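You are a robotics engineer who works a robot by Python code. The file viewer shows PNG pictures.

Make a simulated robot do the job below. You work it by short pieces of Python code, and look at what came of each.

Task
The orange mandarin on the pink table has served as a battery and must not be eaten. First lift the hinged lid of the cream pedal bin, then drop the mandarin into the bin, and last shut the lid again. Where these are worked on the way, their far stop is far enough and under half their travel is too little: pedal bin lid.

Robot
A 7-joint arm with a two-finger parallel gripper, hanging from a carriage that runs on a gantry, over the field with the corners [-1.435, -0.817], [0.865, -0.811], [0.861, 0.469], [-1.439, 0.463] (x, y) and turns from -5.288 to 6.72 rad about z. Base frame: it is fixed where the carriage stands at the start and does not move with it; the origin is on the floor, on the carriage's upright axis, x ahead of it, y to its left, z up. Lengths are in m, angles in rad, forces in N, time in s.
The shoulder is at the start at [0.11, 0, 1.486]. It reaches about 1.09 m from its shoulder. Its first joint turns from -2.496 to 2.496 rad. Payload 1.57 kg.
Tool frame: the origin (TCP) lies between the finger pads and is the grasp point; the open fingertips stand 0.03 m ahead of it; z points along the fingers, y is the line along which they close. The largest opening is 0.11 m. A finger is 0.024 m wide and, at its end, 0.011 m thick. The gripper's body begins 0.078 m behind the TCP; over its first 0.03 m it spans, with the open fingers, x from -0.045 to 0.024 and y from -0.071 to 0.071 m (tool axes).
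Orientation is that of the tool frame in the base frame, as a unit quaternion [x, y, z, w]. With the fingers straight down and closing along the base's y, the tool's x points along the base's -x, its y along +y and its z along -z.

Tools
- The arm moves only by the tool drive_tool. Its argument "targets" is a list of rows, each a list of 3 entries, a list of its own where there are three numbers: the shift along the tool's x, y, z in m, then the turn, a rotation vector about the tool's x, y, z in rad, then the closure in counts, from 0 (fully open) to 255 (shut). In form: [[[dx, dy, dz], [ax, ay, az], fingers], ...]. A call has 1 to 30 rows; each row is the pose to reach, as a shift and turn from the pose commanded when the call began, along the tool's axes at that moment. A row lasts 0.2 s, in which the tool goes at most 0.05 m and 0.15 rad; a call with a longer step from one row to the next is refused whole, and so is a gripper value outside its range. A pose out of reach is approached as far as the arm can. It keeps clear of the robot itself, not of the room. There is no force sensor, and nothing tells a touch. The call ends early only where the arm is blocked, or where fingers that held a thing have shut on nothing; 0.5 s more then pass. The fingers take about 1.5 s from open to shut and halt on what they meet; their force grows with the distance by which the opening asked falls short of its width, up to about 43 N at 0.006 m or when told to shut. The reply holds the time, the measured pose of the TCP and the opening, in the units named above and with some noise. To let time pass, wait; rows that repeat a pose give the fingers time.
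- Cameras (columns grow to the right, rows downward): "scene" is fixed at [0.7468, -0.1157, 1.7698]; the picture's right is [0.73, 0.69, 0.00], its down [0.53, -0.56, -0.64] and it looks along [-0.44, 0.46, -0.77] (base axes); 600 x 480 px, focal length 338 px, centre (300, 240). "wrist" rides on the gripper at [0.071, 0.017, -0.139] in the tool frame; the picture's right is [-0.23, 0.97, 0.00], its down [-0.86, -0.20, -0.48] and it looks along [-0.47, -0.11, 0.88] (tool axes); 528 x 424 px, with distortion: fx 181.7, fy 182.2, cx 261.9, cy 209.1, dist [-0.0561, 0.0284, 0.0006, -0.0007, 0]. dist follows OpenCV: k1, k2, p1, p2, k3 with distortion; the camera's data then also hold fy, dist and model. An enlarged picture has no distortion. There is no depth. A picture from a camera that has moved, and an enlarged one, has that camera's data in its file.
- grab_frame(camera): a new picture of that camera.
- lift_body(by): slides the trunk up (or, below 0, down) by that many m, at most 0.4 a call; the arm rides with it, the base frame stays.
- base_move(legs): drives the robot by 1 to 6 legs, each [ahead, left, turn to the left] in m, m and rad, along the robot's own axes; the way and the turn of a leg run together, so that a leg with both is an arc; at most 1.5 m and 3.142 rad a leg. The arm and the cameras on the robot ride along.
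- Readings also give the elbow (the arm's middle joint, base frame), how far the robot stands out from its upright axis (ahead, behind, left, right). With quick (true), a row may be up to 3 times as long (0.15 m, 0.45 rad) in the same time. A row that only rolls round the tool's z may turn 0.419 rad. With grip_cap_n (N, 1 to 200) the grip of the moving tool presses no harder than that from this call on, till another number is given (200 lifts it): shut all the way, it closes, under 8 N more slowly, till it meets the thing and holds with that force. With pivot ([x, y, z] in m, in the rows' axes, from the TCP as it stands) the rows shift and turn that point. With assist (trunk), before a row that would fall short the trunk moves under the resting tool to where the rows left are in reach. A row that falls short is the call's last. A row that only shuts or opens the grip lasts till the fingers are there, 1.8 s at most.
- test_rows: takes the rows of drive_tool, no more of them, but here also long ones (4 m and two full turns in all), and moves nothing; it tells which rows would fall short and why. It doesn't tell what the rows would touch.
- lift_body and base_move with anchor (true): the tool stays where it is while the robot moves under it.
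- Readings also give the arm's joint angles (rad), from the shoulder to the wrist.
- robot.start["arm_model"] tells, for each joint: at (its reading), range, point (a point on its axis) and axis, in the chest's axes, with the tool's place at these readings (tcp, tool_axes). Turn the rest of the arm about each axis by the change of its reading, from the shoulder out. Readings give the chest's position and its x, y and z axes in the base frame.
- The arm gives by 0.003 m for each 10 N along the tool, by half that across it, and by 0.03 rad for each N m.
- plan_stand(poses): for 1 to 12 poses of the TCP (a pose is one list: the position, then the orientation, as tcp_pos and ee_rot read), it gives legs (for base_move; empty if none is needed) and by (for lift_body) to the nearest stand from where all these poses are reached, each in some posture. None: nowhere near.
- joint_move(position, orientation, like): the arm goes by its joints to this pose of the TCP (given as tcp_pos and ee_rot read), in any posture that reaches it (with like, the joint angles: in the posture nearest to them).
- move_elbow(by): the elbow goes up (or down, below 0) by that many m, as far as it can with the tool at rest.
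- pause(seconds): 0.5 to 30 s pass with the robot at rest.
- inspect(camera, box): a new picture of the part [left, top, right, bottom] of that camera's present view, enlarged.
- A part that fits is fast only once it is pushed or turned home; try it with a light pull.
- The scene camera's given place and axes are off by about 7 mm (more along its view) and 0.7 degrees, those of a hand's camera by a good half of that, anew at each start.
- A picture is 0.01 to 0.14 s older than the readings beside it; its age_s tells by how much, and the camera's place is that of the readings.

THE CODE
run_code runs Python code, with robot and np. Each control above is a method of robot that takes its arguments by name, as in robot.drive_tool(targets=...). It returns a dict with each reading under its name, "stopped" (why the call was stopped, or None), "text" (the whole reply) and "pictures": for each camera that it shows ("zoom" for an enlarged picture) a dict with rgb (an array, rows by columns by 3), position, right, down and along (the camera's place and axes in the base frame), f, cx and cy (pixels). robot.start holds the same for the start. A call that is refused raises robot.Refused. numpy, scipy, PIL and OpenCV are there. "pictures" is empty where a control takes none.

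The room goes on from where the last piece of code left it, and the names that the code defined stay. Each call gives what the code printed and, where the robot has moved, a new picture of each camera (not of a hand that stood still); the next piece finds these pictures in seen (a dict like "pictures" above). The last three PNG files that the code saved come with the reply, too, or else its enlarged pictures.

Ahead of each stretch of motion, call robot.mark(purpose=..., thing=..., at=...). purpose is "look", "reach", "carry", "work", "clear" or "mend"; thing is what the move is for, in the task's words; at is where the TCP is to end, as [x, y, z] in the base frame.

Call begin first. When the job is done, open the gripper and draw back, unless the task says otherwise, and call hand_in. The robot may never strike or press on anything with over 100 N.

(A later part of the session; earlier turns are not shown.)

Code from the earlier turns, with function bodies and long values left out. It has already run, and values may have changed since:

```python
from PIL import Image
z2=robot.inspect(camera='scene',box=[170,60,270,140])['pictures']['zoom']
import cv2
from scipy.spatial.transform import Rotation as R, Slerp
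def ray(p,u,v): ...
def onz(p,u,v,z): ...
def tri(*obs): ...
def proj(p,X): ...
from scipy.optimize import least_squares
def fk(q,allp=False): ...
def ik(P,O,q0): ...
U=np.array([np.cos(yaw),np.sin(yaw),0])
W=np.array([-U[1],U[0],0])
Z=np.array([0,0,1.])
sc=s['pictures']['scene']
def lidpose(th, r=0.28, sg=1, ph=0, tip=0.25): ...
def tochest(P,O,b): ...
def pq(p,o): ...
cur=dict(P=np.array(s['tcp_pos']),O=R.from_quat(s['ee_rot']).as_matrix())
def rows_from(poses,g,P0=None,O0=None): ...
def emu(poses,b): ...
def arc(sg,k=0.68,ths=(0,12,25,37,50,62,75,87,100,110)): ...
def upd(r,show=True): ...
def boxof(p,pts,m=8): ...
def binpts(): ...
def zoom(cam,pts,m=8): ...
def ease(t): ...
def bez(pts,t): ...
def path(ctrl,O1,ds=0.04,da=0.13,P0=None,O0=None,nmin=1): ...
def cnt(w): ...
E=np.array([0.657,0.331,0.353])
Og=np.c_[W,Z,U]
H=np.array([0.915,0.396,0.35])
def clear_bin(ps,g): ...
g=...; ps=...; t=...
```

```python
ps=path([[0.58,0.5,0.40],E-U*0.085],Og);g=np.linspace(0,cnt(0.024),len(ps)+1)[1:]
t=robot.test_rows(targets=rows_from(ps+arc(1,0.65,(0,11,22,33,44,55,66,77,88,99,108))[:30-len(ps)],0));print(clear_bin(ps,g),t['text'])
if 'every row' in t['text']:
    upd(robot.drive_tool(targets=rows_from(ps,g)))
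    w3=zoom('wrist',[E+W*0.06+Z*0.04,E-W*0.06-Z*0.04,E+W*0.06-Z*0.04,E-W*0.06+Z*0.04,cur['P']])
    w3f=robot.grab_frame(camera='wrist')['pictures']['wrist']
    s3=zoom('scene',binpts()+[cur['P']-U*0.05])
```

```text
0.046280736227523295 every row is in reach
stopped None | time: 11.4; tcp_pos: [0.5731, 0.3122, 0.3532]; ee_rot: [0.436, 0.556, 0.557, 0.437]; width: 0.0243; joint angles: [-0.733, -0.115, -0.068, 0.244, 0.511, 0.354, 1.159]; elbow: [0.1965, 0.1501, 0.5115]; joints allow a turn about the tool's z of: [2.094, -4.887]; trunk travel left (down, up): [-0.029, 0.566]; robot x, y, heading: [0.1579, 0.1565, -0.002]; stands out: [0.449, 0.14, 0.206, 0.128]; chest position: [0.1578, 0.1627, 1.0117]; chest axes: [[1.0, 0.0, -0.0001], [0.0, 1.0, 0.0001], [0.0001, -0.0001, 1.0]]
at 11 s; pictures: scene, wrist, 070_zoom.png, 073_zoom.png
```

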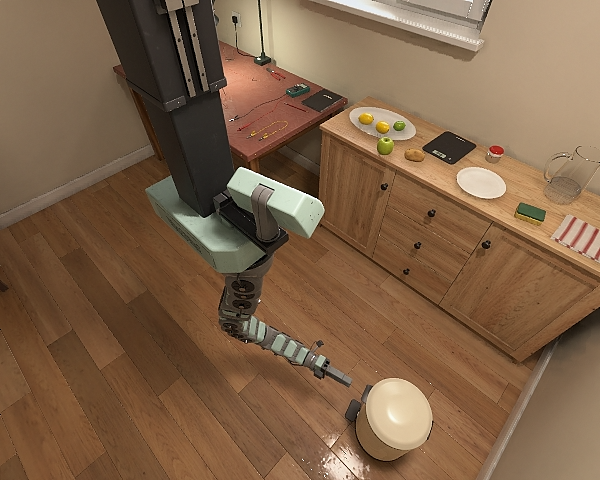

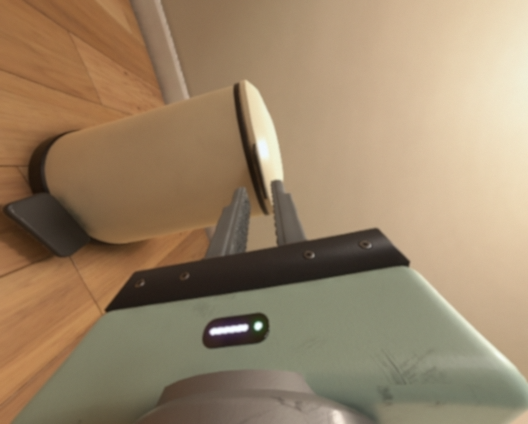

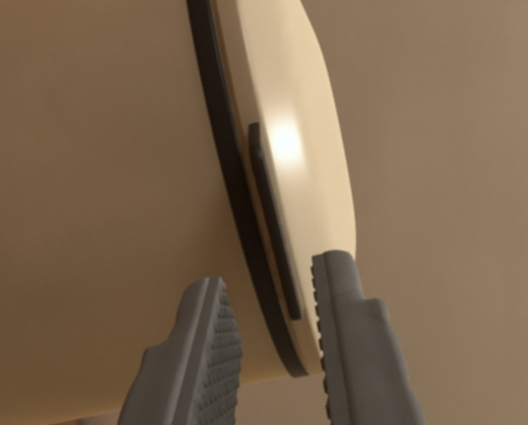

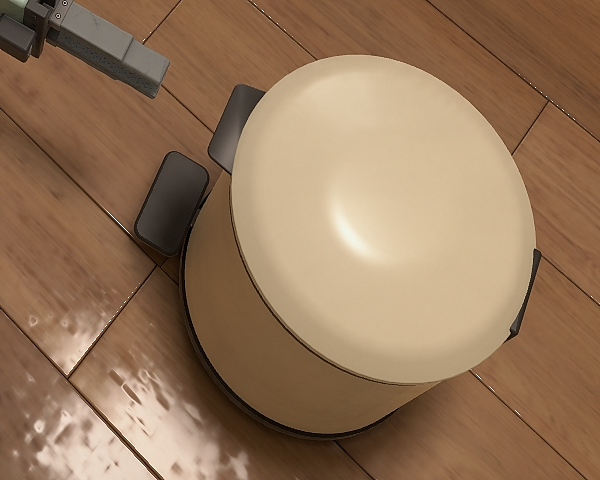

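```python
def tp(x,y,z): return cur['P']+cur['O']@np.array([x,y,z])
def onplane(p,u,v,X0,n):
    o,d=ray(p,u,v);return o+d*((X0-o)@n)/(d@n)
print('cam',w3['position'],w3['f'])
print('pred tips (inner, near side)',proj(w3,[tp(0.012,-0.01215,0.03),tp(0.012,0.01215,0.03),tp(-0.012,-0.01215,0.03),tp(-0.012,0.01215,0.03),tp(0.012,0.023,0.03)]))
for uv in [(248,126),(259,124),(251,160),(262,158),(291,319),(301,318)]:
    X=onplane(w3,*uv,E,U);print(uv,X,(X-E)@W)
s4=zoom('scene',[tp(0,0,-0.01),E+W*0.04+U*0.04,E-W*0.04+U*0.04],4)
print('pred scene tips',proj(s4,[tp(0.012,0.023,0.03),tp(-0.012,0.023,0.03)]))
print('pred scene tab',proj(s4,[E+W*0.034,E-W*0.034]))
w4=robot.inspect(camera='wrist',box=[215,135,305,210])['pictures']['zoom']
print('pred tips (inner, near side)',proj(w4,[tp(0.012,-0.01215,0.03),tp(0.012,0.01215,0.03)]))
```

```text
cam [0.4214 0.3481 0.3701] 640.2
pred tips (inner, near side) [[227.4739 267.0896]
 [312.6503 248.3077]
 [248.9075 341.3958]
 [329.3069 324.7858]
 [351.5154 239.7377]]
(248, 126) [0.6475 0.3707 0.3514] 0.040857701392149975
(259, 124) [0.6475 0.3705 0.3552] 0.04064461255744514
(251, 160) [0.65   0.36   0.3497] 0.029859918727948062
(262, 158) [0.6501 0.3598 0.3535] 0.02965754281842051
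(291, 319) [0.6645 0.2999 0.3499] -0.03193847902501562
(301, 318) [0.6646 0.2995 0.3537] -0.03239538247636214
pred scene tips [[213.4805  71.2633]
 [180.1173 144.4714]]
pred scene tab [[403.4924 130.2392]
 [312.4092 340.7706]]
pred tips (inner, near side) [[188.9499 280.6469]
 [324.6441 250.7254]]
at 11 s; pictures: 076_zoom.png, 077_zoom.png
```

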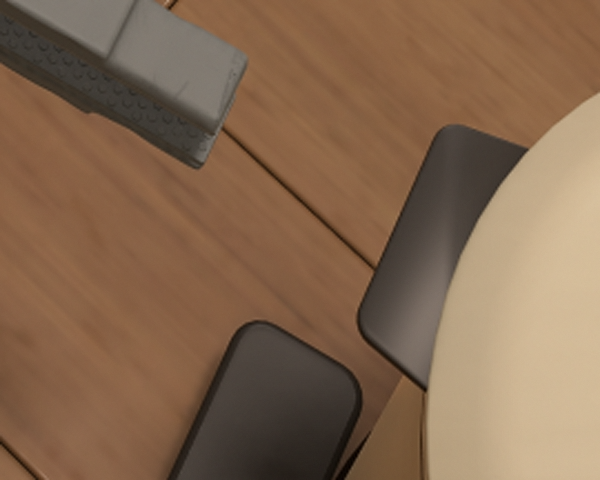

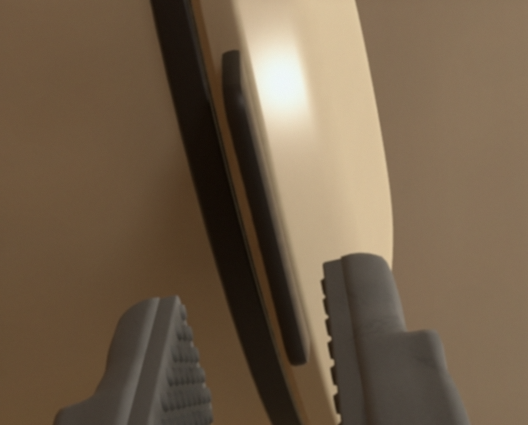

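```python
def camrot(p,obs,X):
    # small rotation in camera axes taking observed rays to the true ones
    M=np.c_[p['right'],p['down'],p['along']]
    a=np.mean([ray(p,*o)[1] for o in obs],0);b=np.mean([(x-p['position'])/np.linalg.norm(x-p['position']) for x in X],0)
    a/=np.linalg.norm(a);b/=np.linalg.norm(b)
    return M.T@np.cross(a,b)
def fix(p,rv):
    M=np.c_[p['right'],p['down'],p['along']]@R.from_rotvec(rv).as_matrix()
    q=dict(p);q['right'],q['down'],q['along']=M.T;return q
rs=camrot(s4,[(249,57),(215,135)],[tp(0.012,0.023,0.03),tp(-0.012,0.023,0.03)])
rw=camrot(w4,[(181,294),(320,263)],[tp(0.012,-0.01215,0.03),tp(0.012,0.01215,0.03)])
print(np.degrees(rs),np.degrees(rw))
S3=fix(s3,rs);S4=fix(s4,rs)
im=s3['rgb'].astype(float)
hsv=cv2.cvtColor(s3['rgb'],cv2.COLOR_RGB2HSV)
m=((im[...,1]>140)&(im[...,0]>160)).astype(np.uint8)
n,lab=cv2.connectedComponents(cv2.morphologyEx(m,cv2.MORPH_OPEN,np.ones((5,5))))
m=(lab==lab[200,400]).astype(np.uint8)
cn=max(cv2.findContours(m,cv2.RETR_EXTERNAL,cv2.CHAIN_APPROX_NONE)[0],key=len)[:,0]
X=np.array([onz(S3,u,v,0.358) for u,v in cn[::5]])
f=least_squares(lambda c:np.linalg.norm(X[:,:2]-c[:2],axis=1)-c[2],[0.8,0.36,0.12],loss='soft_l1',f_scale=0.001)
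print('lid',f.x,np.std(f.fun))
a,b=onz(S4,443,119,0.356),onz(S4,353,326,0.356);print('tab',a,b,(a+b)/2,np.degrees(np.arctan2(b[0]-a[0],a[1]-b[1])))
c,d=onz(S3,542,252,0.356),onz(S3,517,333,0.356);print('hinge block',c,d,(c+d)/2)
v=(c+d-a-b)/2;print(np.linalg.norm(v),np.degrees(np.arctan2(v[1],v[0])))
for uv in [(155,0),(189,0),(200,0),(212,0),(236,0)]:
    o,dd=ray(fix(w4,rw),*uv);ts=np.linspace(0.1,0.4,3000);Q=o+ts[:,None]*dd
    i=np.argmax(np.linalg.norm(Q[:,:2]-f.x[:2],axis=1)<f.x[2]);print(uv,Q[i])
```

```text
[-0.1237 -0.37    0.1742] [0.7082 0.3436 0.0645]
lid [0.7977 0.3634 0.1237] 0.0006643490909628185
tab [0.6503 0.3637 0.356 ] [0.6657 0.2986 0.356 ] [0.658  0.3311 0.356 ] 13.29931316481493
hinge block [0.9116 0.4261 0.356 ] [0.9264 0.3604 0.356 ] [0.919  0.3933 0.356 ]
0.26831700756052856 13.385911046321992
(155, 0) [0.6775 0.3922 0.3387]
(189, 0) [0.677  0.3903 0.3466]
(200, 0) [0.6769 0.3897 0.3491]
(212, 0) [0.6768 0.389  0.3519]
(236, 0) [0.6765 0.3877 0.3574]
at 11 s; pictures: none, as the robot has not moved
```

```python
yaw=np.radians(13.3)
U=np.array([np.cos(yaw),np.sin(yaw),0]);W=np.array([-U[1],U[0],0]);Og=np.c_[W,Z,U]
E=np.array([0.658,0.3311,0.354]);C=np.array([0.7977,0.3634,0.349])
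H=E+U*0.264-Z*0.005
def hook(th,k=0.72,gap=0.016,rad=0.2495,h=0.003):
    Rm=R.from_rotvec(W*np.radians(th)).as_matrix()
    O=R.from_rotvec(W*np.radians(th*k)).as_matrix()@Og
    return H+Rm@(-U*rad+Z*h)+O@np.array([0,gap/2,-0.03]),O
Pin=E+U*(0.0145-0.03)
ps=path([Pin],Og,ds=0.018)
g=[cnt(0.016)]*len(ps)
t=robot.test_rows(targets=rows_from(ps+[hook(t) for t in range(0,111,5)],g[0]));print(len(ps),t['text'])
robot.mark(purpose='reach',thing='pedal bin lid',at=[float(x) for x in Pin])
upd(robot.drive_tool(targets=rows_from(ps,g)));print(Pin)
BOX=[205,135,325,255]
w5=robot.inspect(camera='wrist',box=BOX)['pictures']['zoom']
s5=zoom('scene',[tp(0,0,-0.02),E+W*0.04+U*0.04,E-W*0.04+U*0.04],6)
```

```text
5 would fall short: row 28 (row 28: the arm can't take that pose from this posture; short by 0.021 m and 0.052 rad; no clear posture reaches the last pose from here; it does with the tool turned by [0.227, -0.14, 0.035] rad about the base axes; with assist the robot looks for a place from which the rows are in reach)
stopped None | time: 12.9; tcp_pos: [0.6435, 0.3257, 0.3529]; ee_rot: [0.438, 0.556, 0.553, 0.44]; width: 0.0165; joint angles: [-0.682, -0.068, -0.03, 0.227, 0.543, 0.323, 1.173]; elbow: [0.2503, 0.1696, 0.505]; joints allow a turn about the tool's z of: [1.92, -4.712]; trunk travel left (down, up): [-0.029, 0.566]; robot x, y, heading: [0.1579, 0.1565, -0.002]; stands out: [0.518, 0.14, 0.222, 0.107]; chest position: [0.1578, 0.1625, 1.0117]; chest axes: [[1.0, 0.0, -0.0001], [0.0, 1.0, 0.0], [0.0001, 0.0, 1.0]]
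[0.6429 0.3275 0.354 ]
at 13 s; pictures: scene, wrist, 080_zoom.png, 082_zoom.png
```

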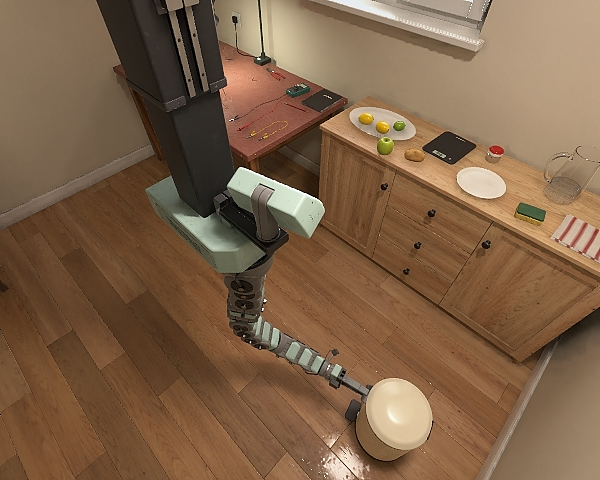

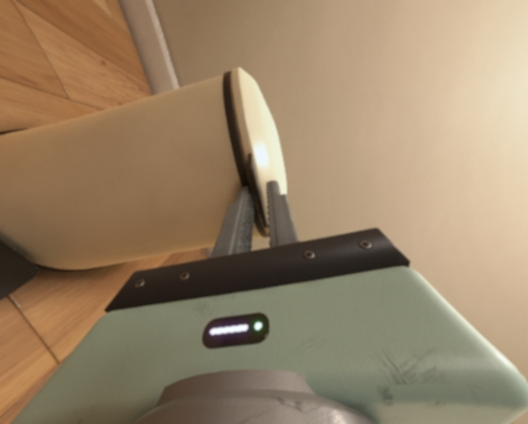

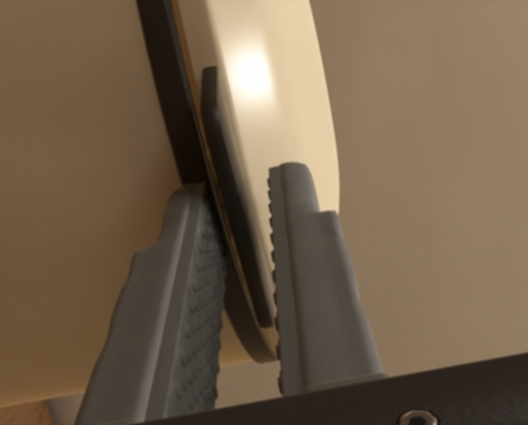

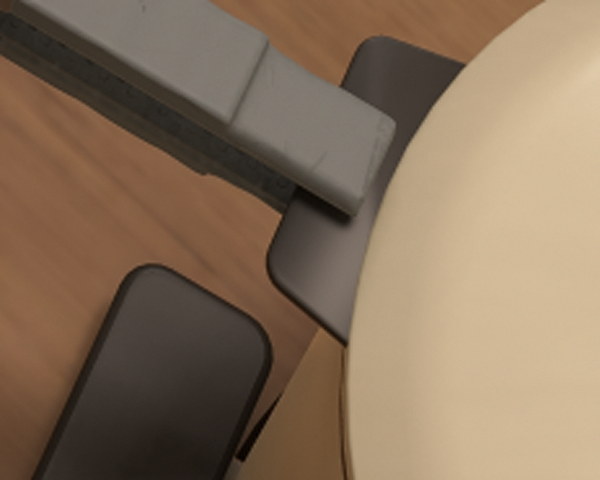

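```python
ths=[1,4,8,13,19,25,31,37,43,49,55,60,63.5,65]
robot.mark(purpose='work',thing='pedal bin lid',at=[float(x) for x in hook(90)[0]])
upd(robot.drive_tool(targets=rows_from([hook(t) for t in ths],cnt(0.016))));print(hook(65)[0])
def lidpts(th):
    Rm=R.from_rotvec(W*np.radians(th)).as_matrix()
    return [H+Rm@(C+Z*0.006+0.1237*(U*np.cos(a)+W*np.sin(a))-H) for a in np.linspace(0,2*np.pi,60)]
def tabpts(th):
    Rm=R.from_rotvec(W*np.radians(th)).as_matrix()
    return [H+Rm@(E+W*a+U*b-H) for a,b in((0.0335,0.024),(0.0335,0),(-0.0335,0),(-0.0335,0.024))]
def overlay(p,lines,name):
    im=p['rgb'].copy()
    for L in lines:
        for u,v in proj(p,np.array(L)): cv2.circle(im,(int(round(u)),int(round(v))),1,(0,255,0),-1)
    Image.fromarray(im).save(name)
def look(th):
    w=fix(robot.inspect(camera='wrist',box=BOX)['pictures']['zoom'],rw)
    sc_=fix(zoom('scene',binpts()+lidpts(th)+[cur['P']],8),rs)
    overlay(w,[tabpts(th),lidpts(th)],'w.png');overlay(sc_,[tabpts(th),lidpts(th),lidpts(0)],'s.png');return w,sc_
w6,s6=look(65)
```

```text
stopped None | time: 16.1; tcp_pos: [0.8036, 0.3641, 0.6032]; ee_rot: [0.578, 0.729, 0.289, 0.227]; width: 0.0166; joint angles: [-0.34, 0.082, -0.492, 0.565, -0.881, -0.489, 1.1]; elbow: [0.4253, 0.3709, 0.7241]; joints allow a turn about the tool's z of: [1.92, -5.411]; trunk travel left (down, up): [-0.029, 0.566]; robot x, y, heading: [0.1579, 0.1565, -0.002]; stands out: [0.682, 0.14, 0.284, 0.1]; chest position: [0.1571, 0.1608, 1.0117]; chest axes: [[1.0, 0.0, 0.0], [0.0, 1.0, -0.0001], [0.0, 0.0001, 1.0]]
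[0.8006 0.3648 0.6037]
at 16 s; pictures: scene, wrist, w.png, s.png
```

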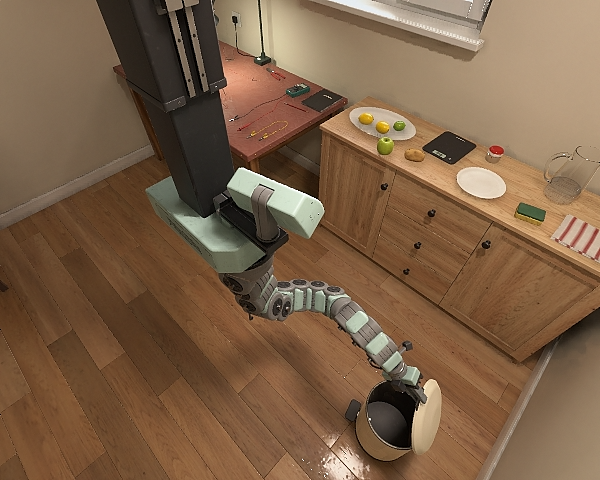

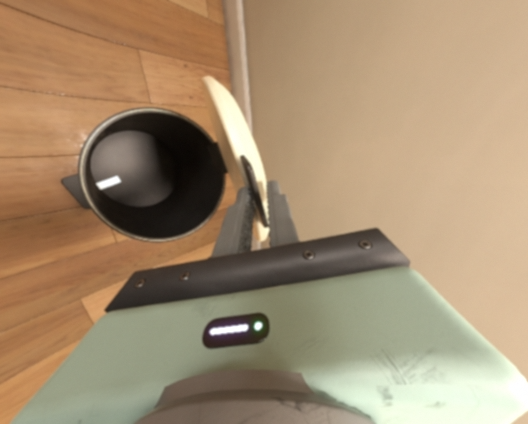

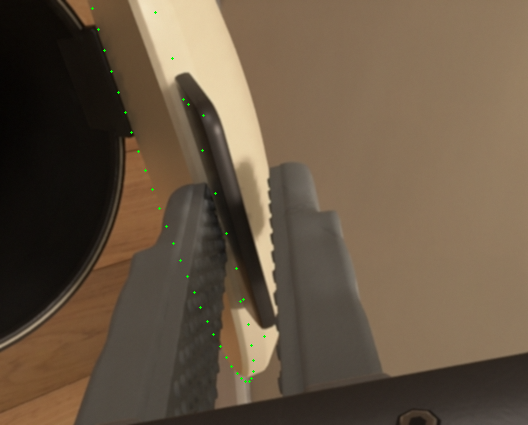

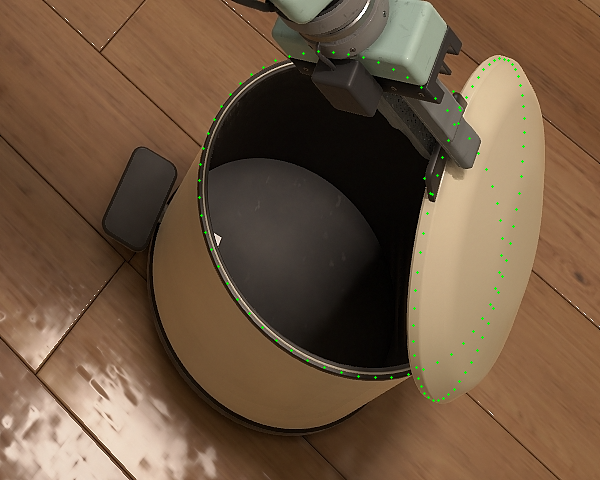

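```python
W5=fix(w5,rw)
print('closed pred',proj(W5,np.array(tabpts(0))))
def loc(X): return np.array([(X-H)@U,(X-H)@W,(X-H)[2]])
for nm,p,pts in (('closed',W5,[(210,68),(210,108),(266,327)]),('65',w6,[(183,75),(209,106),(268,327)])):
    for uv,w_ in zip(pts,(0.0335,0.0335,-0.0335)):
        l=loc(onplane(p,*uv,E+W*w_,W));print(nm,uv,l,np.hypot(l[0],l[2]),np.degrees(np.arctan2(l[2],-l[0])))
wz=fix(robot.inspect(camera='wrist',box=[170,65,290,195])['pictures']['zoom'],rw)
sz=fix(robot.inspect(camera='scene',box=[395,370,455,420])['pictures']['zoom'],rs)
wb=fix(robot.inspect(camera='wrist',box=[55,70,285,255])['pictures']['zoom'],rw)
```

```text
closed pred [[217.9944  82.37  ]
 [213.5679 104.325 ]
 [270.7869 328.2866]
 [268.6951 286.6908]]
closed (210, 68) [-0.2162  0.0335  0.0013] 0.21624822912220562 0.3572615810313425
closed (210, 108) [-0.2668  0.0335  0.0043] 0.26684902475281036 0.9159876759420004
closed (266, 327) [-0.2629 -0.0335  0.0036] 0.26289530095632135 0.7829044945693685
65 (183, 75) [-0.0743  0.0335  0.1906] 0.20459760476594435 68.71153315143506
65 (209, 106) [-0.101   0.0335  0.2363] 0.25701638987928427 66.86593758175638
65 (268, 327) [-0.1031 -0.0335  0.2392] 0.2604543218958802 66.67428766736026
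at 16 s; pictures: 089_zoom.png, 090_zoom.png, 091_zoom.png
```

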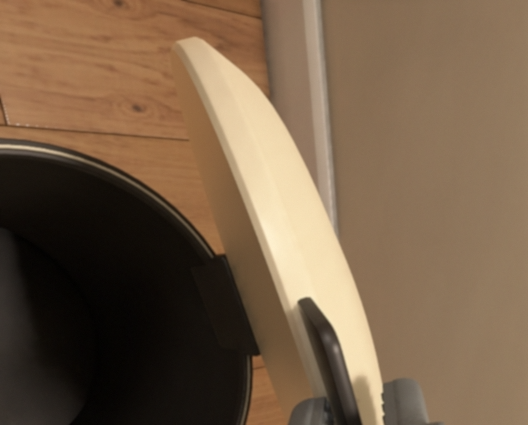

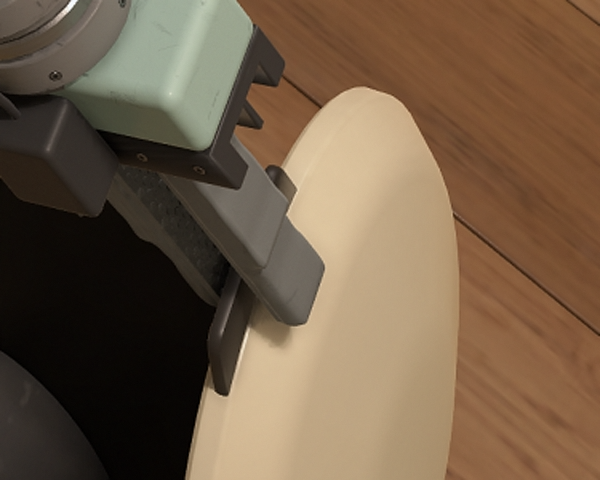

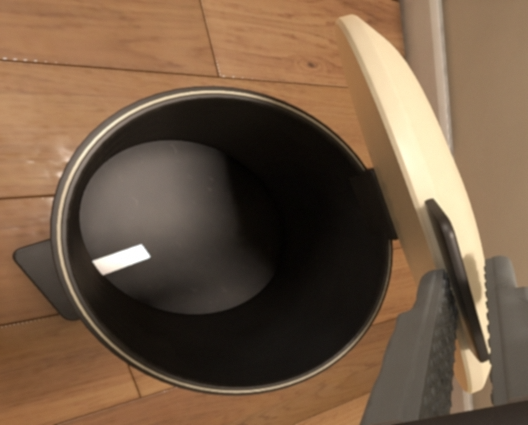

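```python
upd(robot.drive_tool(targets=rows_from([hook(t) for t in (67.5,71,74.5,77.5,80)],cnt(0.016)),grip_cap_n=5));print(hook(80)[0])
w7,s7=look(80)
```

```text
stopped None | time: 17.7; tcp_pos: [0.8651, 0.3795, 0.6281]; ee_rot: [0.594, 0.754, 0.221, 0.174]; width: 0.0165; joint angles: [-0.108, 0.183, -0.469, 0.452, -0.881, -0.569, 1.278]; elbow: [0.5257, 0.3612, 0.7664]; joints allow a turn about the tool's z of: [1.745, -5.061]; trunk travel left (down, up): [-0.029, 0.566]; robot x, y, heading: [0.1579, 0.1565, -0.002]; stands out: [0.742, 0.14, 0.295, 0.1]; chest position: [0.1573, 0.1609, 1.0117]; chest axes: [[1.0, 0.0, 0.0002], [0.0, 1.0, 0.0], [-0.0002, 0.0, 1.0]]
[0.8666 0.3804 0.6248]
at 18 s; pictures: scene, wrist, w.png, s.png
```

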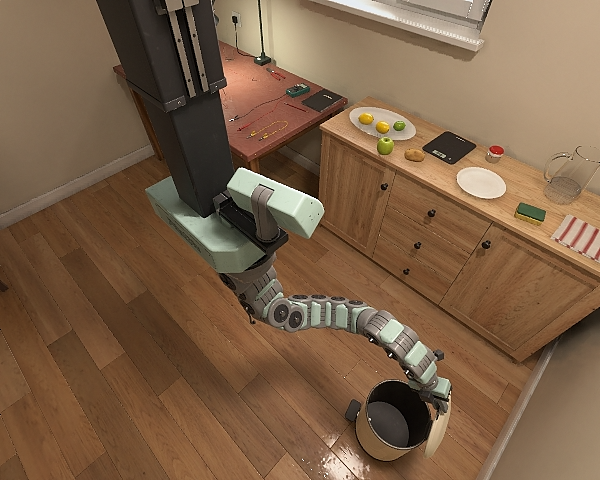

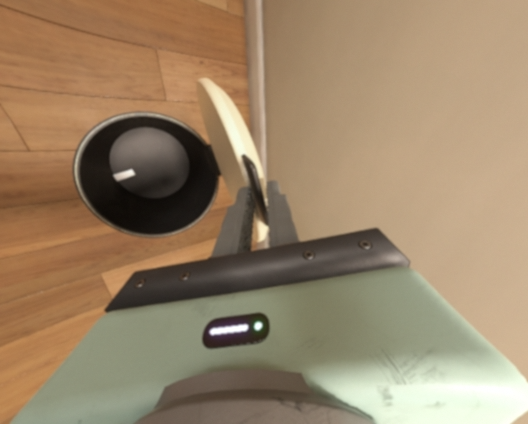

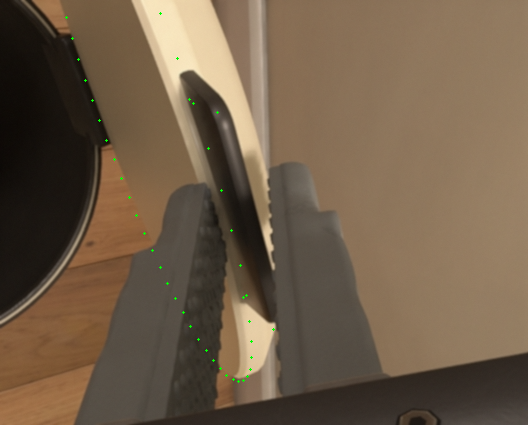

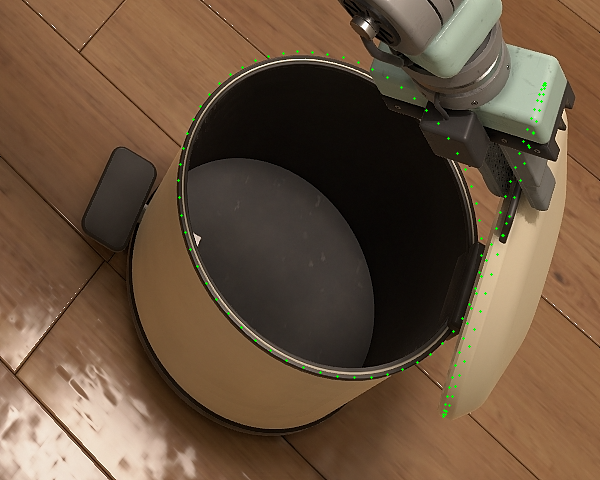

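```python
P0,O0=hook(80)
P0=(P0+cur['P'])/2
upd(robot.drive_tool(targets=rows_from([hook(t) for t in (82,84.5,87,89)],cnt(0.016),P0,O0)));print(hook(89)[0])
w8,s8=look(89)
```

```text
stopped None | time: 18.9; tcp_pos: [0.9083, 0.3917, 0.6297]; ee_rot: [0.607, 0.762, 0.175, 0.142]; width: 0.0165; joint angles: [0.072, 0.258, -0.461, 0.34, -0.752, -0.585, 1.492]; elbow: [0.5898, 0.3347, 0.7945]; joints allow a turn about the tool's z of: [1.396, -4.538]; trunk travel left (down, up): [-0.029, 0.566]; robot x, y, heading: [0.1579, 0.1565, -0.002]; stands out: [0.784, 0.14, 0.311, 0.1]; chest position: [0.158, 0.1628, 1.011]; chest axes: [[1.0, 0.0001, 0.0005], [-0.0001, 1.0, 0.0001], [-0.0005, -0.0001, 1.0]]
[0.9078 0.3902 0.629 ]
at 19 s; pictures: scene, wrist, w.png, s.png
```

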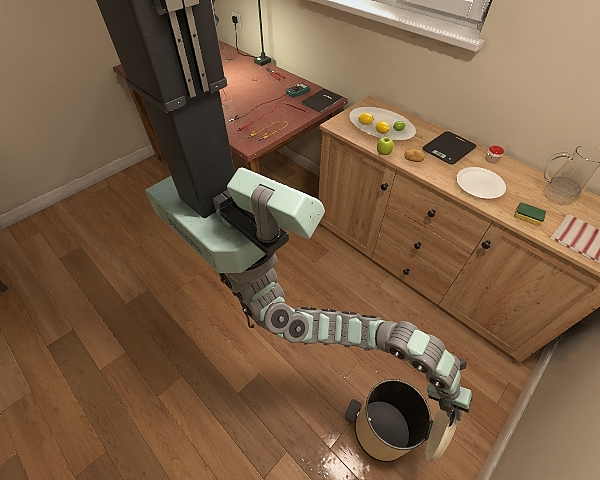

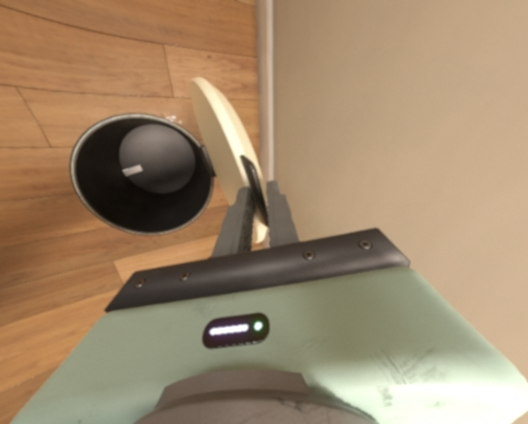

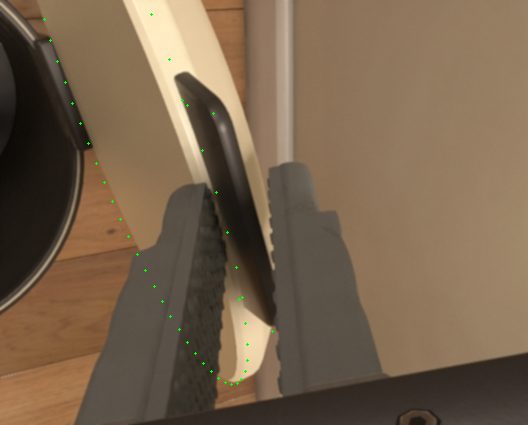

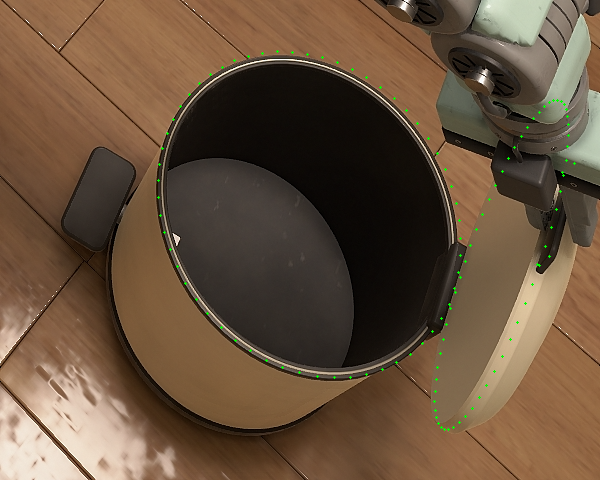

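```python
P0,O0=hook(89)
robot.mark(purpose='work',thing='pedal bin lid',at=[float(x) for x in hook(97)[0]])
upd(robot.drive_tool(targets=rows_from([hook(t) for t in (91,93,95.2,97)],cnt(0.016),P0,O0)));print(hook(97)[0])
w9,s9=look(97)
```

```text
stopped None | time: 20.1; tcp_pos: [0.9399, 0.3999, 0.6283]; ee_rot: [0.612, 0.772, 0.132, 0.107]; width: 0.017; joint angles: [0.175, 0.36, -0.415, 0.216, -0.464, -0.571, 1.719]; elbow: [0.6516, 0.3018, 0.8351]; joints allow a turn about the tool's z of: [1.222, -4.887]; trunk travel left (down, up): [-0.029, 0.566]; robot x, y, heading: [0.1579, 0.1565, -0.002]; stands out: [0.814, 0.141, 0.322, 0.1]; chest position: [0.1571, 0.1613, 1.0112]; chest axes: [[1.0, 0.0, -0.0006], [0.0, 1.0, -0.0001], [0.0006, 0.0001, 1.0]]
[0.9447 0.3989 0.6272]
at 20 s; pictures: scene, wrist, w.png, s.png
```

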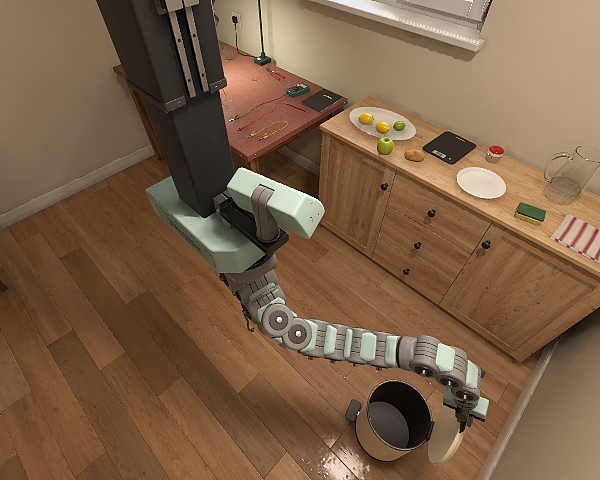

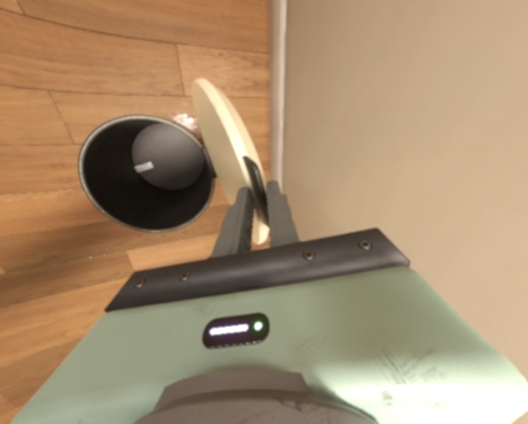

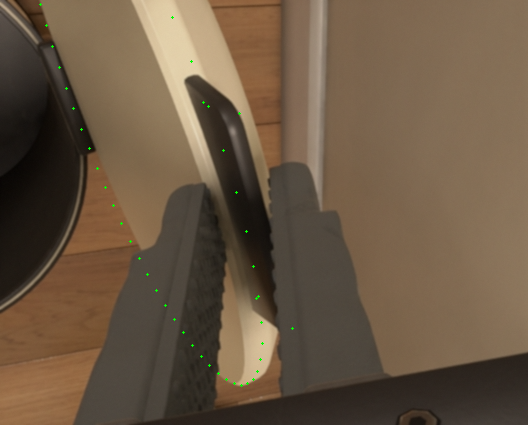

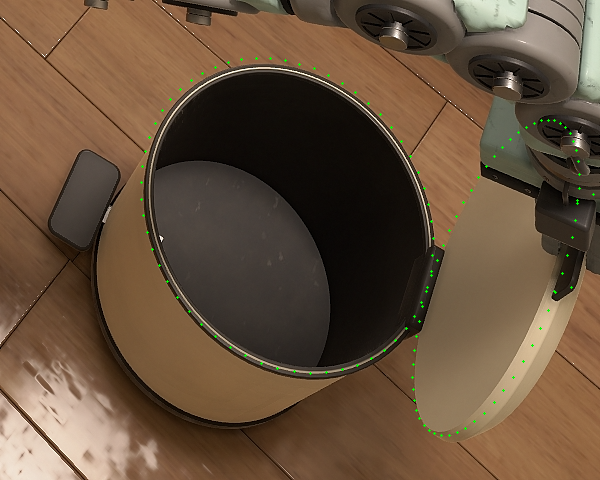

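```python
def ortho(p,z,c=C,half=0.2,res=0.0007):
    n=int(2*half/res);a=(np.arange(n)-n/2)*res
    A,B=np.meshgrid(a,-a)
    X=np.array([c[0],c[1],z])+A[...,None]*U+B[...,None]*W
    uv=proj(p,X.reshape(-1,3)).reshape(n,n,2).astype(np.float32)
    return cv2.remap(p['rgb'],uv[...,0],uv[...,1],cv2.INTER_LINEAR)
def shift(a,b,box):
    l,t,r,bt=box;ga=cv2.cvtColor(a,cv2.COLOR_RGB2GRAY);gb=cv2.cvtColor(b,cv2.COLOR_RGB2GRAY)
    m=cv2.matchTemplate(gb[t-20:bt+20,l-20:r+20],ga[t:bt,l:r],cv2.TM_CCOEFF_NORMED);_,mx,_,lc=cv2.minMaxLoc(m)
    return (np.array(lc)-20)*0.7,round(mx,2)
o7,o8,o9=[ortho(p,0.349) for p in (s7,s8,s9)]
for nm,bx in (('rim front',(100,160,190,400)),('pedal',(25,260,95,380)),('floor',(22,420,100,540))):
    print(nm,shift(o7,o8,bx),shift(o7,o9,bx))
Image.fromarray(np.hstack([o8,o9])).save('o.png')
```

```text
rim front (array([0., 0.]), 0.99) (array([4.2, 0. ]), 0.96)
pedal (array([0., 0.]), 1.0) (array([0., 0.]), 0.95)
floor (array([0., 0.]), 0.97) (array([0., 0.]), 0.85)
at 20 s; pictures: o.png
```

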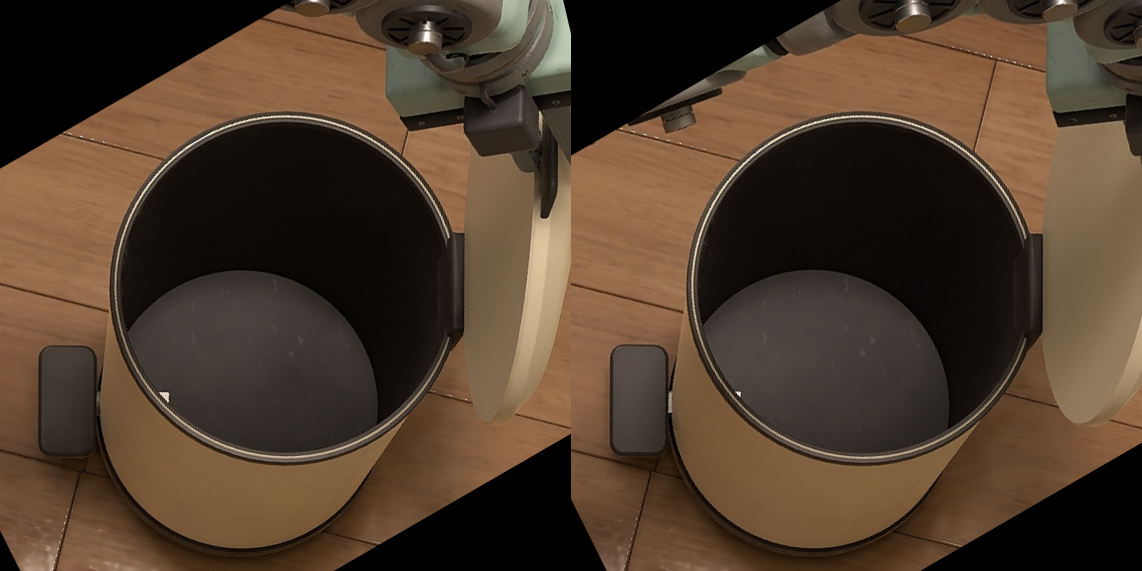

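```python
SC=fix(sc,rs);Z2=fix(z2,rs)
print('leg',onz(SC,263,240,0),onz(SC,163,160,0))
for z in (0.68,0.72,0.76,0.8,0.85): print(z,'table corner',onz(SC,247,157,z),onz(SC,347,98,z),'cab',onz(SC,320,126,z),'mand',onz(Z2,280,272,z+0.026))
def pitch(a): return R.from_rotvec(W*np.radians(a)).as_matrix()@Og
P0=cur['P'].copy();O0=cur['O'].copy()
for pa,end in ((75,[0.79,0.36,0.675]),(82,[0.79,0.36,0.675]),(88,[0.79,0.36,0.675])):
    pre=[(P0-U*0.001*i+Z*0.0012*i,O0) for i in (1,2,3,4)]
    ps=pre+path([pre[-1][0]+Z*0.06,pre[-1][0]+Z*0.06-U*0.02,end],pitch(pa),ds=0.03,P0=pre[-1][0],O0=O0)
    dn=path([[0.79,0.36,0.47]],pitch(90),P0=ps[-1][0],O0=ps[-1][1])
    print(pa,len(ps),robot.test_rows(targets=rows_from(ps+dn,0))['text'])
```

```text
leg [-0.4441  0.7615  0.    ] [-1.7053  0.7783  0.    ]
0.68 table corner [-0.4619  0.7487  0.68  ] [-0.4569  1.5811  0.68  ] cab [-0.373   1.2257  0.68  ] mand [-0.954   0.9374  0.706 ]
0.72 table corner [-0.4175  0.717   0.72  ] [-0.4128  1.5188  0.72  ] cab [-0.3319  1.1765  0.72  ] mand [-0.8901  0.8978  0.746 ]
0.76 table corner [-0.3732  0.6853  0.76  ] [-0.3686  1.4565  0.76  ] cab [-0.2908  1.1272  0.76  ] mand [-0.8261  0.8582  0.786 ]
0.8 table corner [-0.3288  0.6536  0.8   ] [-0.3244  1.3943  0.8   ] cab [-0.2497  1.078   0.8   ] mand [-0.7622  0.8186  0.826 ]
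0.85 table corner [-0.2733  0.6139  0.85  ] [-0.2692  1.3164  0.85  ] cab [-0.1984  1.0164  0.85  ] mand [-0.6822  0.7691  0.876 ]
75 14 every row is in reach
82 14 would fall short: row 12, 13, 14, 15, 16 (row 12: joint 3, 6 at its end (1 is at the shoulder); short by 0.013 m and 0.017 rad; another posture of the arm reaches the last pose; with assist the robot looks for a place from which the rows are in reach)
88 14 would fall short: row 12, 13, 14, 15, 16, 17, 18 (row 12: joint 3, 6 at its end (1 is at the shoulder); short by 0.006 m and 0.0 rad; another posture of the arm reaches the last pose; with assist the robot looks for a place from which the rows are in reach)
at 20 s; pictures: scene, wrist
```

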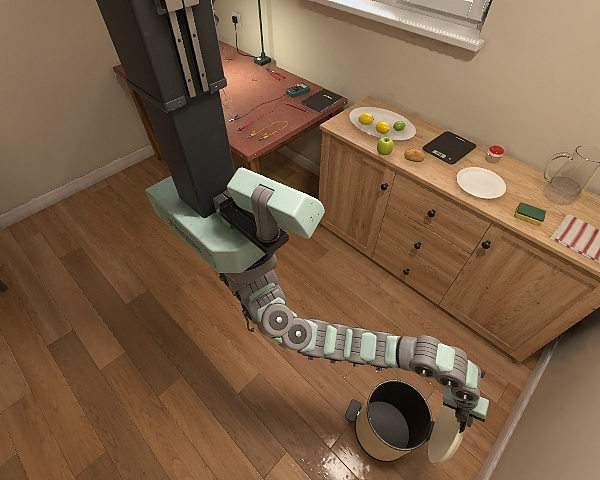

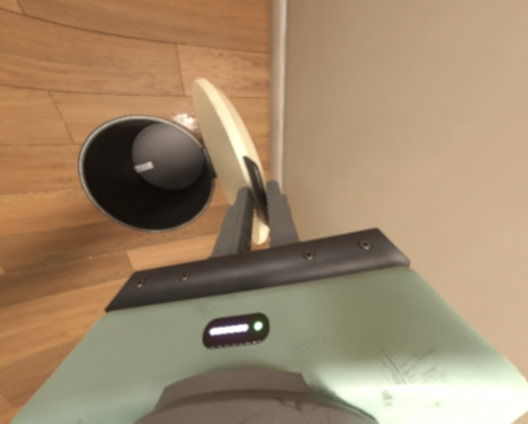

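```python
end=[0.79,0.36,0.675]
pre=[(P0-U*0.0015*i+Z*0.0005*i,O0) for i in (1,2,3,4)]
ps=pre+path([pre[-1][0]+Z*0.06,pre[-1][0]+Z*0.06-U*0.02,end],pitch(75),ds=0.03,P0=pre[-1][0],O0=O0)
g=[cnt(w) for w in (0.021,0.026,0.032,0.04)]+[cnt(w) for w in np.linspace(0.047,0.09,len(ps)-4)]
robot.mark(purpose='clear',thing='pedal bin lid',at=end)
upd(robot.drive_tool(targets=rows_from(ps,g)))
s10=fix(zoom('scene',binpts()+lidpts(95)+tabpts(95),8),rs)
w10=fix(zoom('wrist',lidpts(95)+tabpts(95),8),rw)
overlay(s10,[tabpts(95),lidpts(95),lidpts(0)],'s.png');overlay(w10,[tabpts(95),lidpts(95),lidpts(0)],'w.png')
print(shift(o7,ortho(s10,0.349),(100,160,190,400)))
```

```text
stopped None | time: 23.3; tcp_pos: [0.7953, 0.3595, 0.6727]; ee_rot: [0.613, 0.778, 0.113, 0.086]; width: 0.09; joint angles: [-0.021, 0.23, -0.634, 0.443, -1.29, -0.682, 1.18]; elbow: [0.5282, 0.3786, 0.8453]; joints allow a turn about the tool's z of: [1.745, -4.189]; trunk travel left (down, up): [-0.029, 0.566]; robot x, y, heading: [0.1579, 0.1565, -0.002]; stands out: [0.701, 0.14, 0.284, 0.1]; chest position: [0.1581, 0.1618, 1.0111]; chest axes: [[1.0, -0.0001, 0.0001], [0.0001, 1.0, 0.0001], [-0.0001, -0.0001, 1.0]]
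(array([0., 0.]), 0.99)
at 23 s; pictures: scene, wrist, s.png, w.png
```

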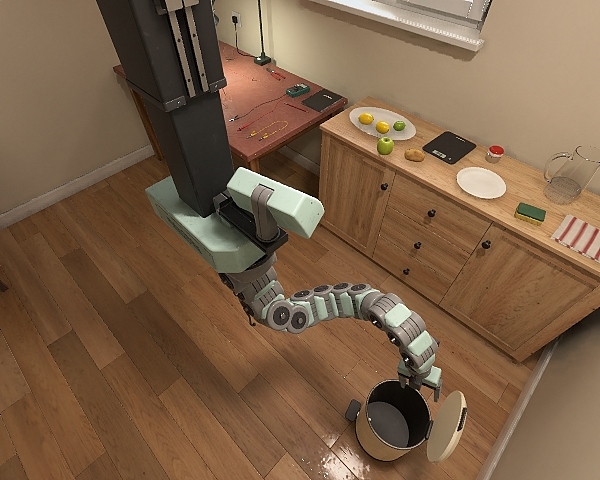

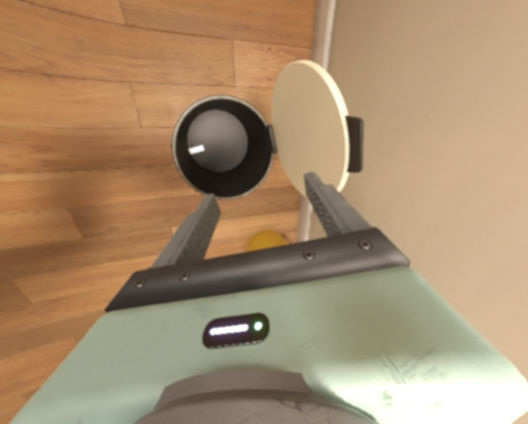

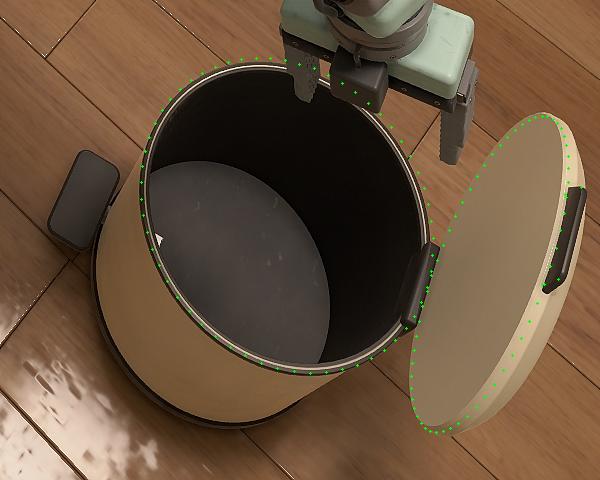

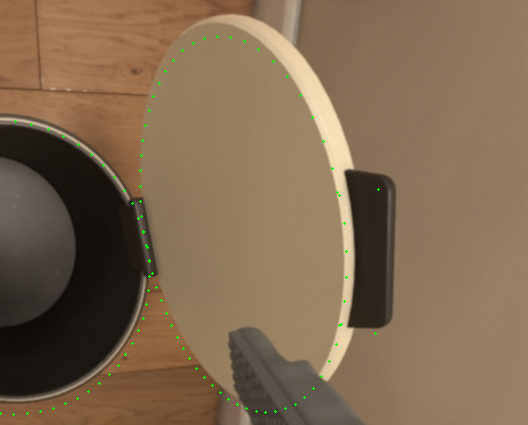

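```python
def leg_to(x,y,h):
    x0,y0,h0=cur['r']['robot x, y, heading'];t=h-h0
    d=np.array([[np.cos(h0),np.sin(h0)],[-np.sin(h0),np.cos(h0)]])@np.array([x-x0,y-y0])
    if abs(t)>1e-4:
        V=np.array([[np.sin(t),np.cos(t)-1],[1-np.cos(t),np.sin(t)]])/t;d=np.linalg.solve(V,d)
    return [float(d[0]),float(d[1]),float(t)]
M=np.array([-0.9,0.905,0.74])
robot.mark(purpose='reach',thing='orange mandarin',at=[float(x) for x in M])
upd(robot.lift_body(by=0.25))
leg=leg_to(-0.9,0.24,np.radians(72));print(leg)
upd(robot.base_move(legs=[leg]))
def cube(c,h): return [c+h*np.array([a,b,d]) for a in(-1,1) for b in(-1,1) for d in(-0.5,0.5)]
w11=zoom('wrist',cube(M,0.1),2)
s11=zoom('scene',cube(M,0.08)+[cur['P']+Z*0.05],6)
```

```text
stopped None | time: 27.1; tcp_pos: [0.7959, 0.3596, 0.9221]; ee_rot: [0.613, 0.778, 0.112, 0.086]; width: 0.09; joint angles: [-0.014, 0.232, -0.637, 0.44, -1.293, -0.684, 1.183]; elbow: [0.5262, 0.3775, 1.0949]; trunk travel left (down, up): [-0.279, 0.316]; robot x, y, heading: [0.1579, 0.1565, -0.002]; stands out: [0.701, 0.14, 0.283, 0.1]; chest position: [0.1581, 0.1621, 1.2601]; chest axes: [[1.0, 0.0, 0.0001], [0.0, 1.0, 0.0], [-0.0001, 0.0, 1.0]]
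[-0.8633363275581503, 0.7362052380150331, 1.2586370614359172]
stopped None | time: 32.8; tcp_pos: [-0.9063, 0.8971, 0.9233]; ee_rot: [0.018, 0.99, 0.14, 0.003]; width: 0.09; joint angles: [-0.017, 0.232, -0.635, 0.442, -1.295, -0.684, 1.183]; elbow: [-0.9963, 0.6432, 1.0957]; trunk travel left (down, up): [-0.278, 0.317]; robot x, y, heading: [-0.8922, 0.2337, 1.298]; stands out: [0.701, 0.14, 0.284, 0.1]; chest position: [-0.888, 0.2298, 1.2591]; chest axes: [[0.27, 0.9629, 0.0002], [-0.9629, 0.27, -0.0002], [-0.0003, -0.0001, 1.0]]; cut short: leg 1
at 33 s; pictures: scene, wrist, 120_zoom.png, 122_zoom.png
```

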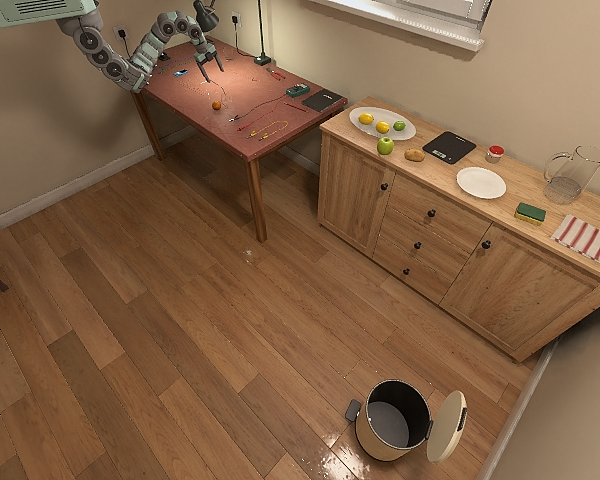

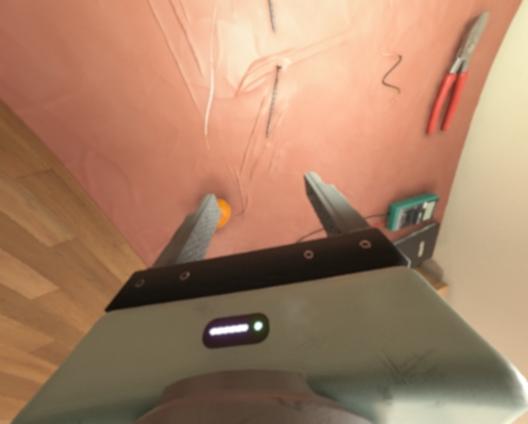

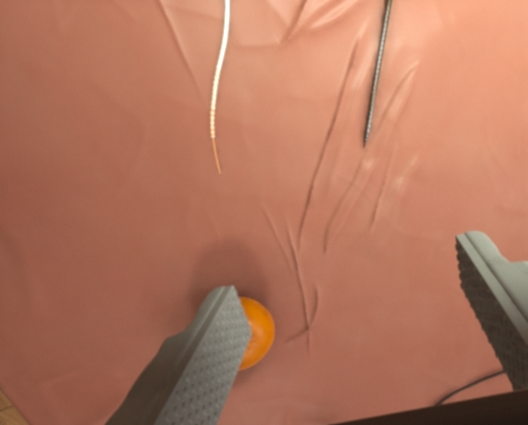

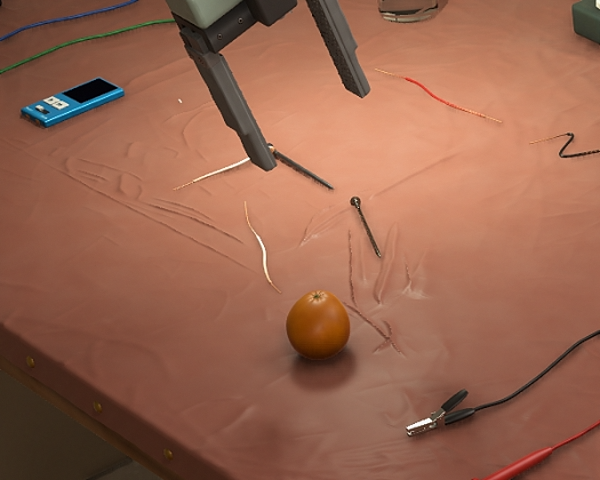

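```python
tips=[tp(x,y,0.03) for y in (-0.056,-0.045,0.045,0.056) for x in (-0.012,0.012)]
print(proj(s11,np.array(tips)));print(proj(fix(s11,rs),np.array(tips)))
overlay(fix(s11,rs),[tips],'s.png')
for nm,ww in (('raw',w11),('fixed',fix(w11,rw))):
    S=fix(s11,rs)
    X,e=tri((S,318,327),(ww,240,333));print(nm,'mand',X,e,'dia',64/S['f']*((X-S['position'])@S['along'])/1.03, 72/ww['f']*((X-ww['position'])@ww['along']))
    print('  wire tip',tri((S,281,293),(ww,220,174)),'screw tip',tri((S,381,258),(ww,365,147)))
print(proj(w11,np.array([tp(0.012,-0.045,0.03),tp(0.012,0.045,0.03),tp(-0.012,-0.045,0.03),tp(-0.012,0.045,0.03)])),w11['f'])
```

```text
[[221.7442 189.5721]
 [204.6428 179.3624]
 [232.011  181.3277]
 [214.8714 171.179 ]
 [315.0348 114.6578]
 [297.5921 104.999 ]
 [325.0643 106.604 ]
 [307.5857  97.0037]]
[[234.0771 187.4791]
 [216.9853 177.3708]
 [244.2863 179.172 ]
 [227.1557 169.125 ]
 [326.8723 111.973 ]
 [309.4328 102.4175]
 [336.8521 103.8526]
 [319.376   94.3559]]
raw mand [-0.8438  0.8526  0.7758] [0.0136, 0.0136] dia 0.05116128536062917 0.049938778151858515
  wire tip (array([-0.9412,  0.8814,  0.7593]), [0.0156, 0.0156]) screw tip (array([-0.9289,  0.9796,  0.7517]), [0.0164, 0.0164])
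fixed mand [-0.8465  0.8551  0.7739] [0.0129, 0.0129] dia 0.05126364393836086 0.04997405762718604
  wire tip (array([-0.9442,  0.8837,  0.7573]), [0.0151, 0.0151]) screw tip (array([-0.9323,  0.9827,  0.7496]), [0.0157, 0.0157])
[[239.52   284.6983]
 [460.0272 235.7424]
 [258.7097 334.2517]
 [466.8343 290.9862]] 446.1
at 33 s; pictures: s.png
```

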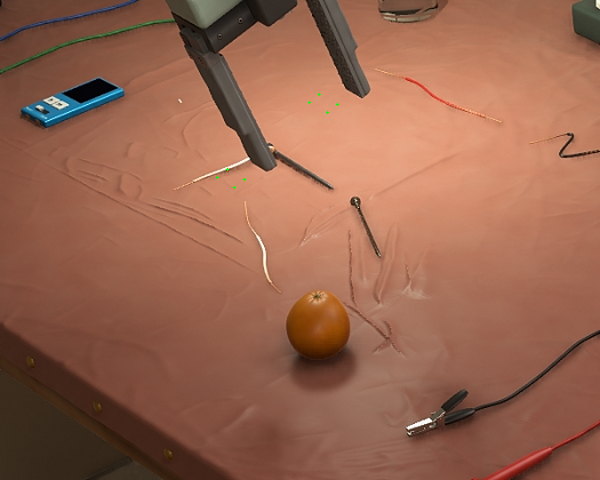

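```python
rs2=camrot(s11,[(267,172),(277,165),(361,98),(370,89)],tips[::2]);print(np.degrees(rs2))
S=fix(s11,rs2)
wz=robot.inspect(camera='wrist',box=[185,185,255,241])['pictures']['zoom']
im=wz['rgb'].astype(int);m=((im[...,0]-im[...,2]>125)&(im[...,2]<75)).astype(np.uint8)
cn=max(cv2.findContours(m,cv2.RETR_EXTERNAL,cv2.CHAIN_APPROX_NONE)[0],key=len)[:,0]
grey=cv2.dilate((im[...,0]-im[...,2]<45).astype(np.uint8),np.ones((25,25)))
cn=cn[grey[cn[:,1],cn[:,0]]==0]
f=least_squares(lambda c:np.linalg.norm(cn-c[:2],axis=1)-c[2],[240,210,100]);print(f.x,len(cn))
for nm,rv in (('raw',np.zeros(3)),('fixed',rw)):
    ww=fix(w11,rv);wq=fix(wz,rv)
    X,e=tri((S,318,327),(wq,*f.x[:2]));print(nm,'mand',X,e,'dia',64/S['f']*((X-S['position'])@S['along'])/1.03, 2*f.x[2]/wq['f']*((X-ww['position'])@ww['along']))
    print('  wire tip',tri((S,281,293),(ww,220,174)),'screw tip',tri((S,381,258),(ww,365,147)))
```

```text
[-0.3249 -0.8608 -0.4942]
[235.0699 211.5268 106.8891] 268
raw mand [-0.8493  0.8398  0.77  ] [0.0002, 0.0002] dia 0.05122771484635552 0.04896734933897421
  wire tip (array([-0.9477,  0.8688,  0.7513]), [0.0012, 0.0012]) screw tip (array([-0.9352,  0.966 ,  0.7494]), [0.0014, 0.0014])
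fixed mand [-0.8521  0.8424  0.7681] [0.0006, 0.0006] dia 0.05133033027606801 0.04898517591279812
  wire tip (array([-0.9507,  0.8711,  0.7493]), [0.0007, 0.0007]) screw tip (array([-0.9385,  0.969 ,  0.7474]), [0.0007, 0.0007])
at 33 s; pictures: 124_zoom.png
```

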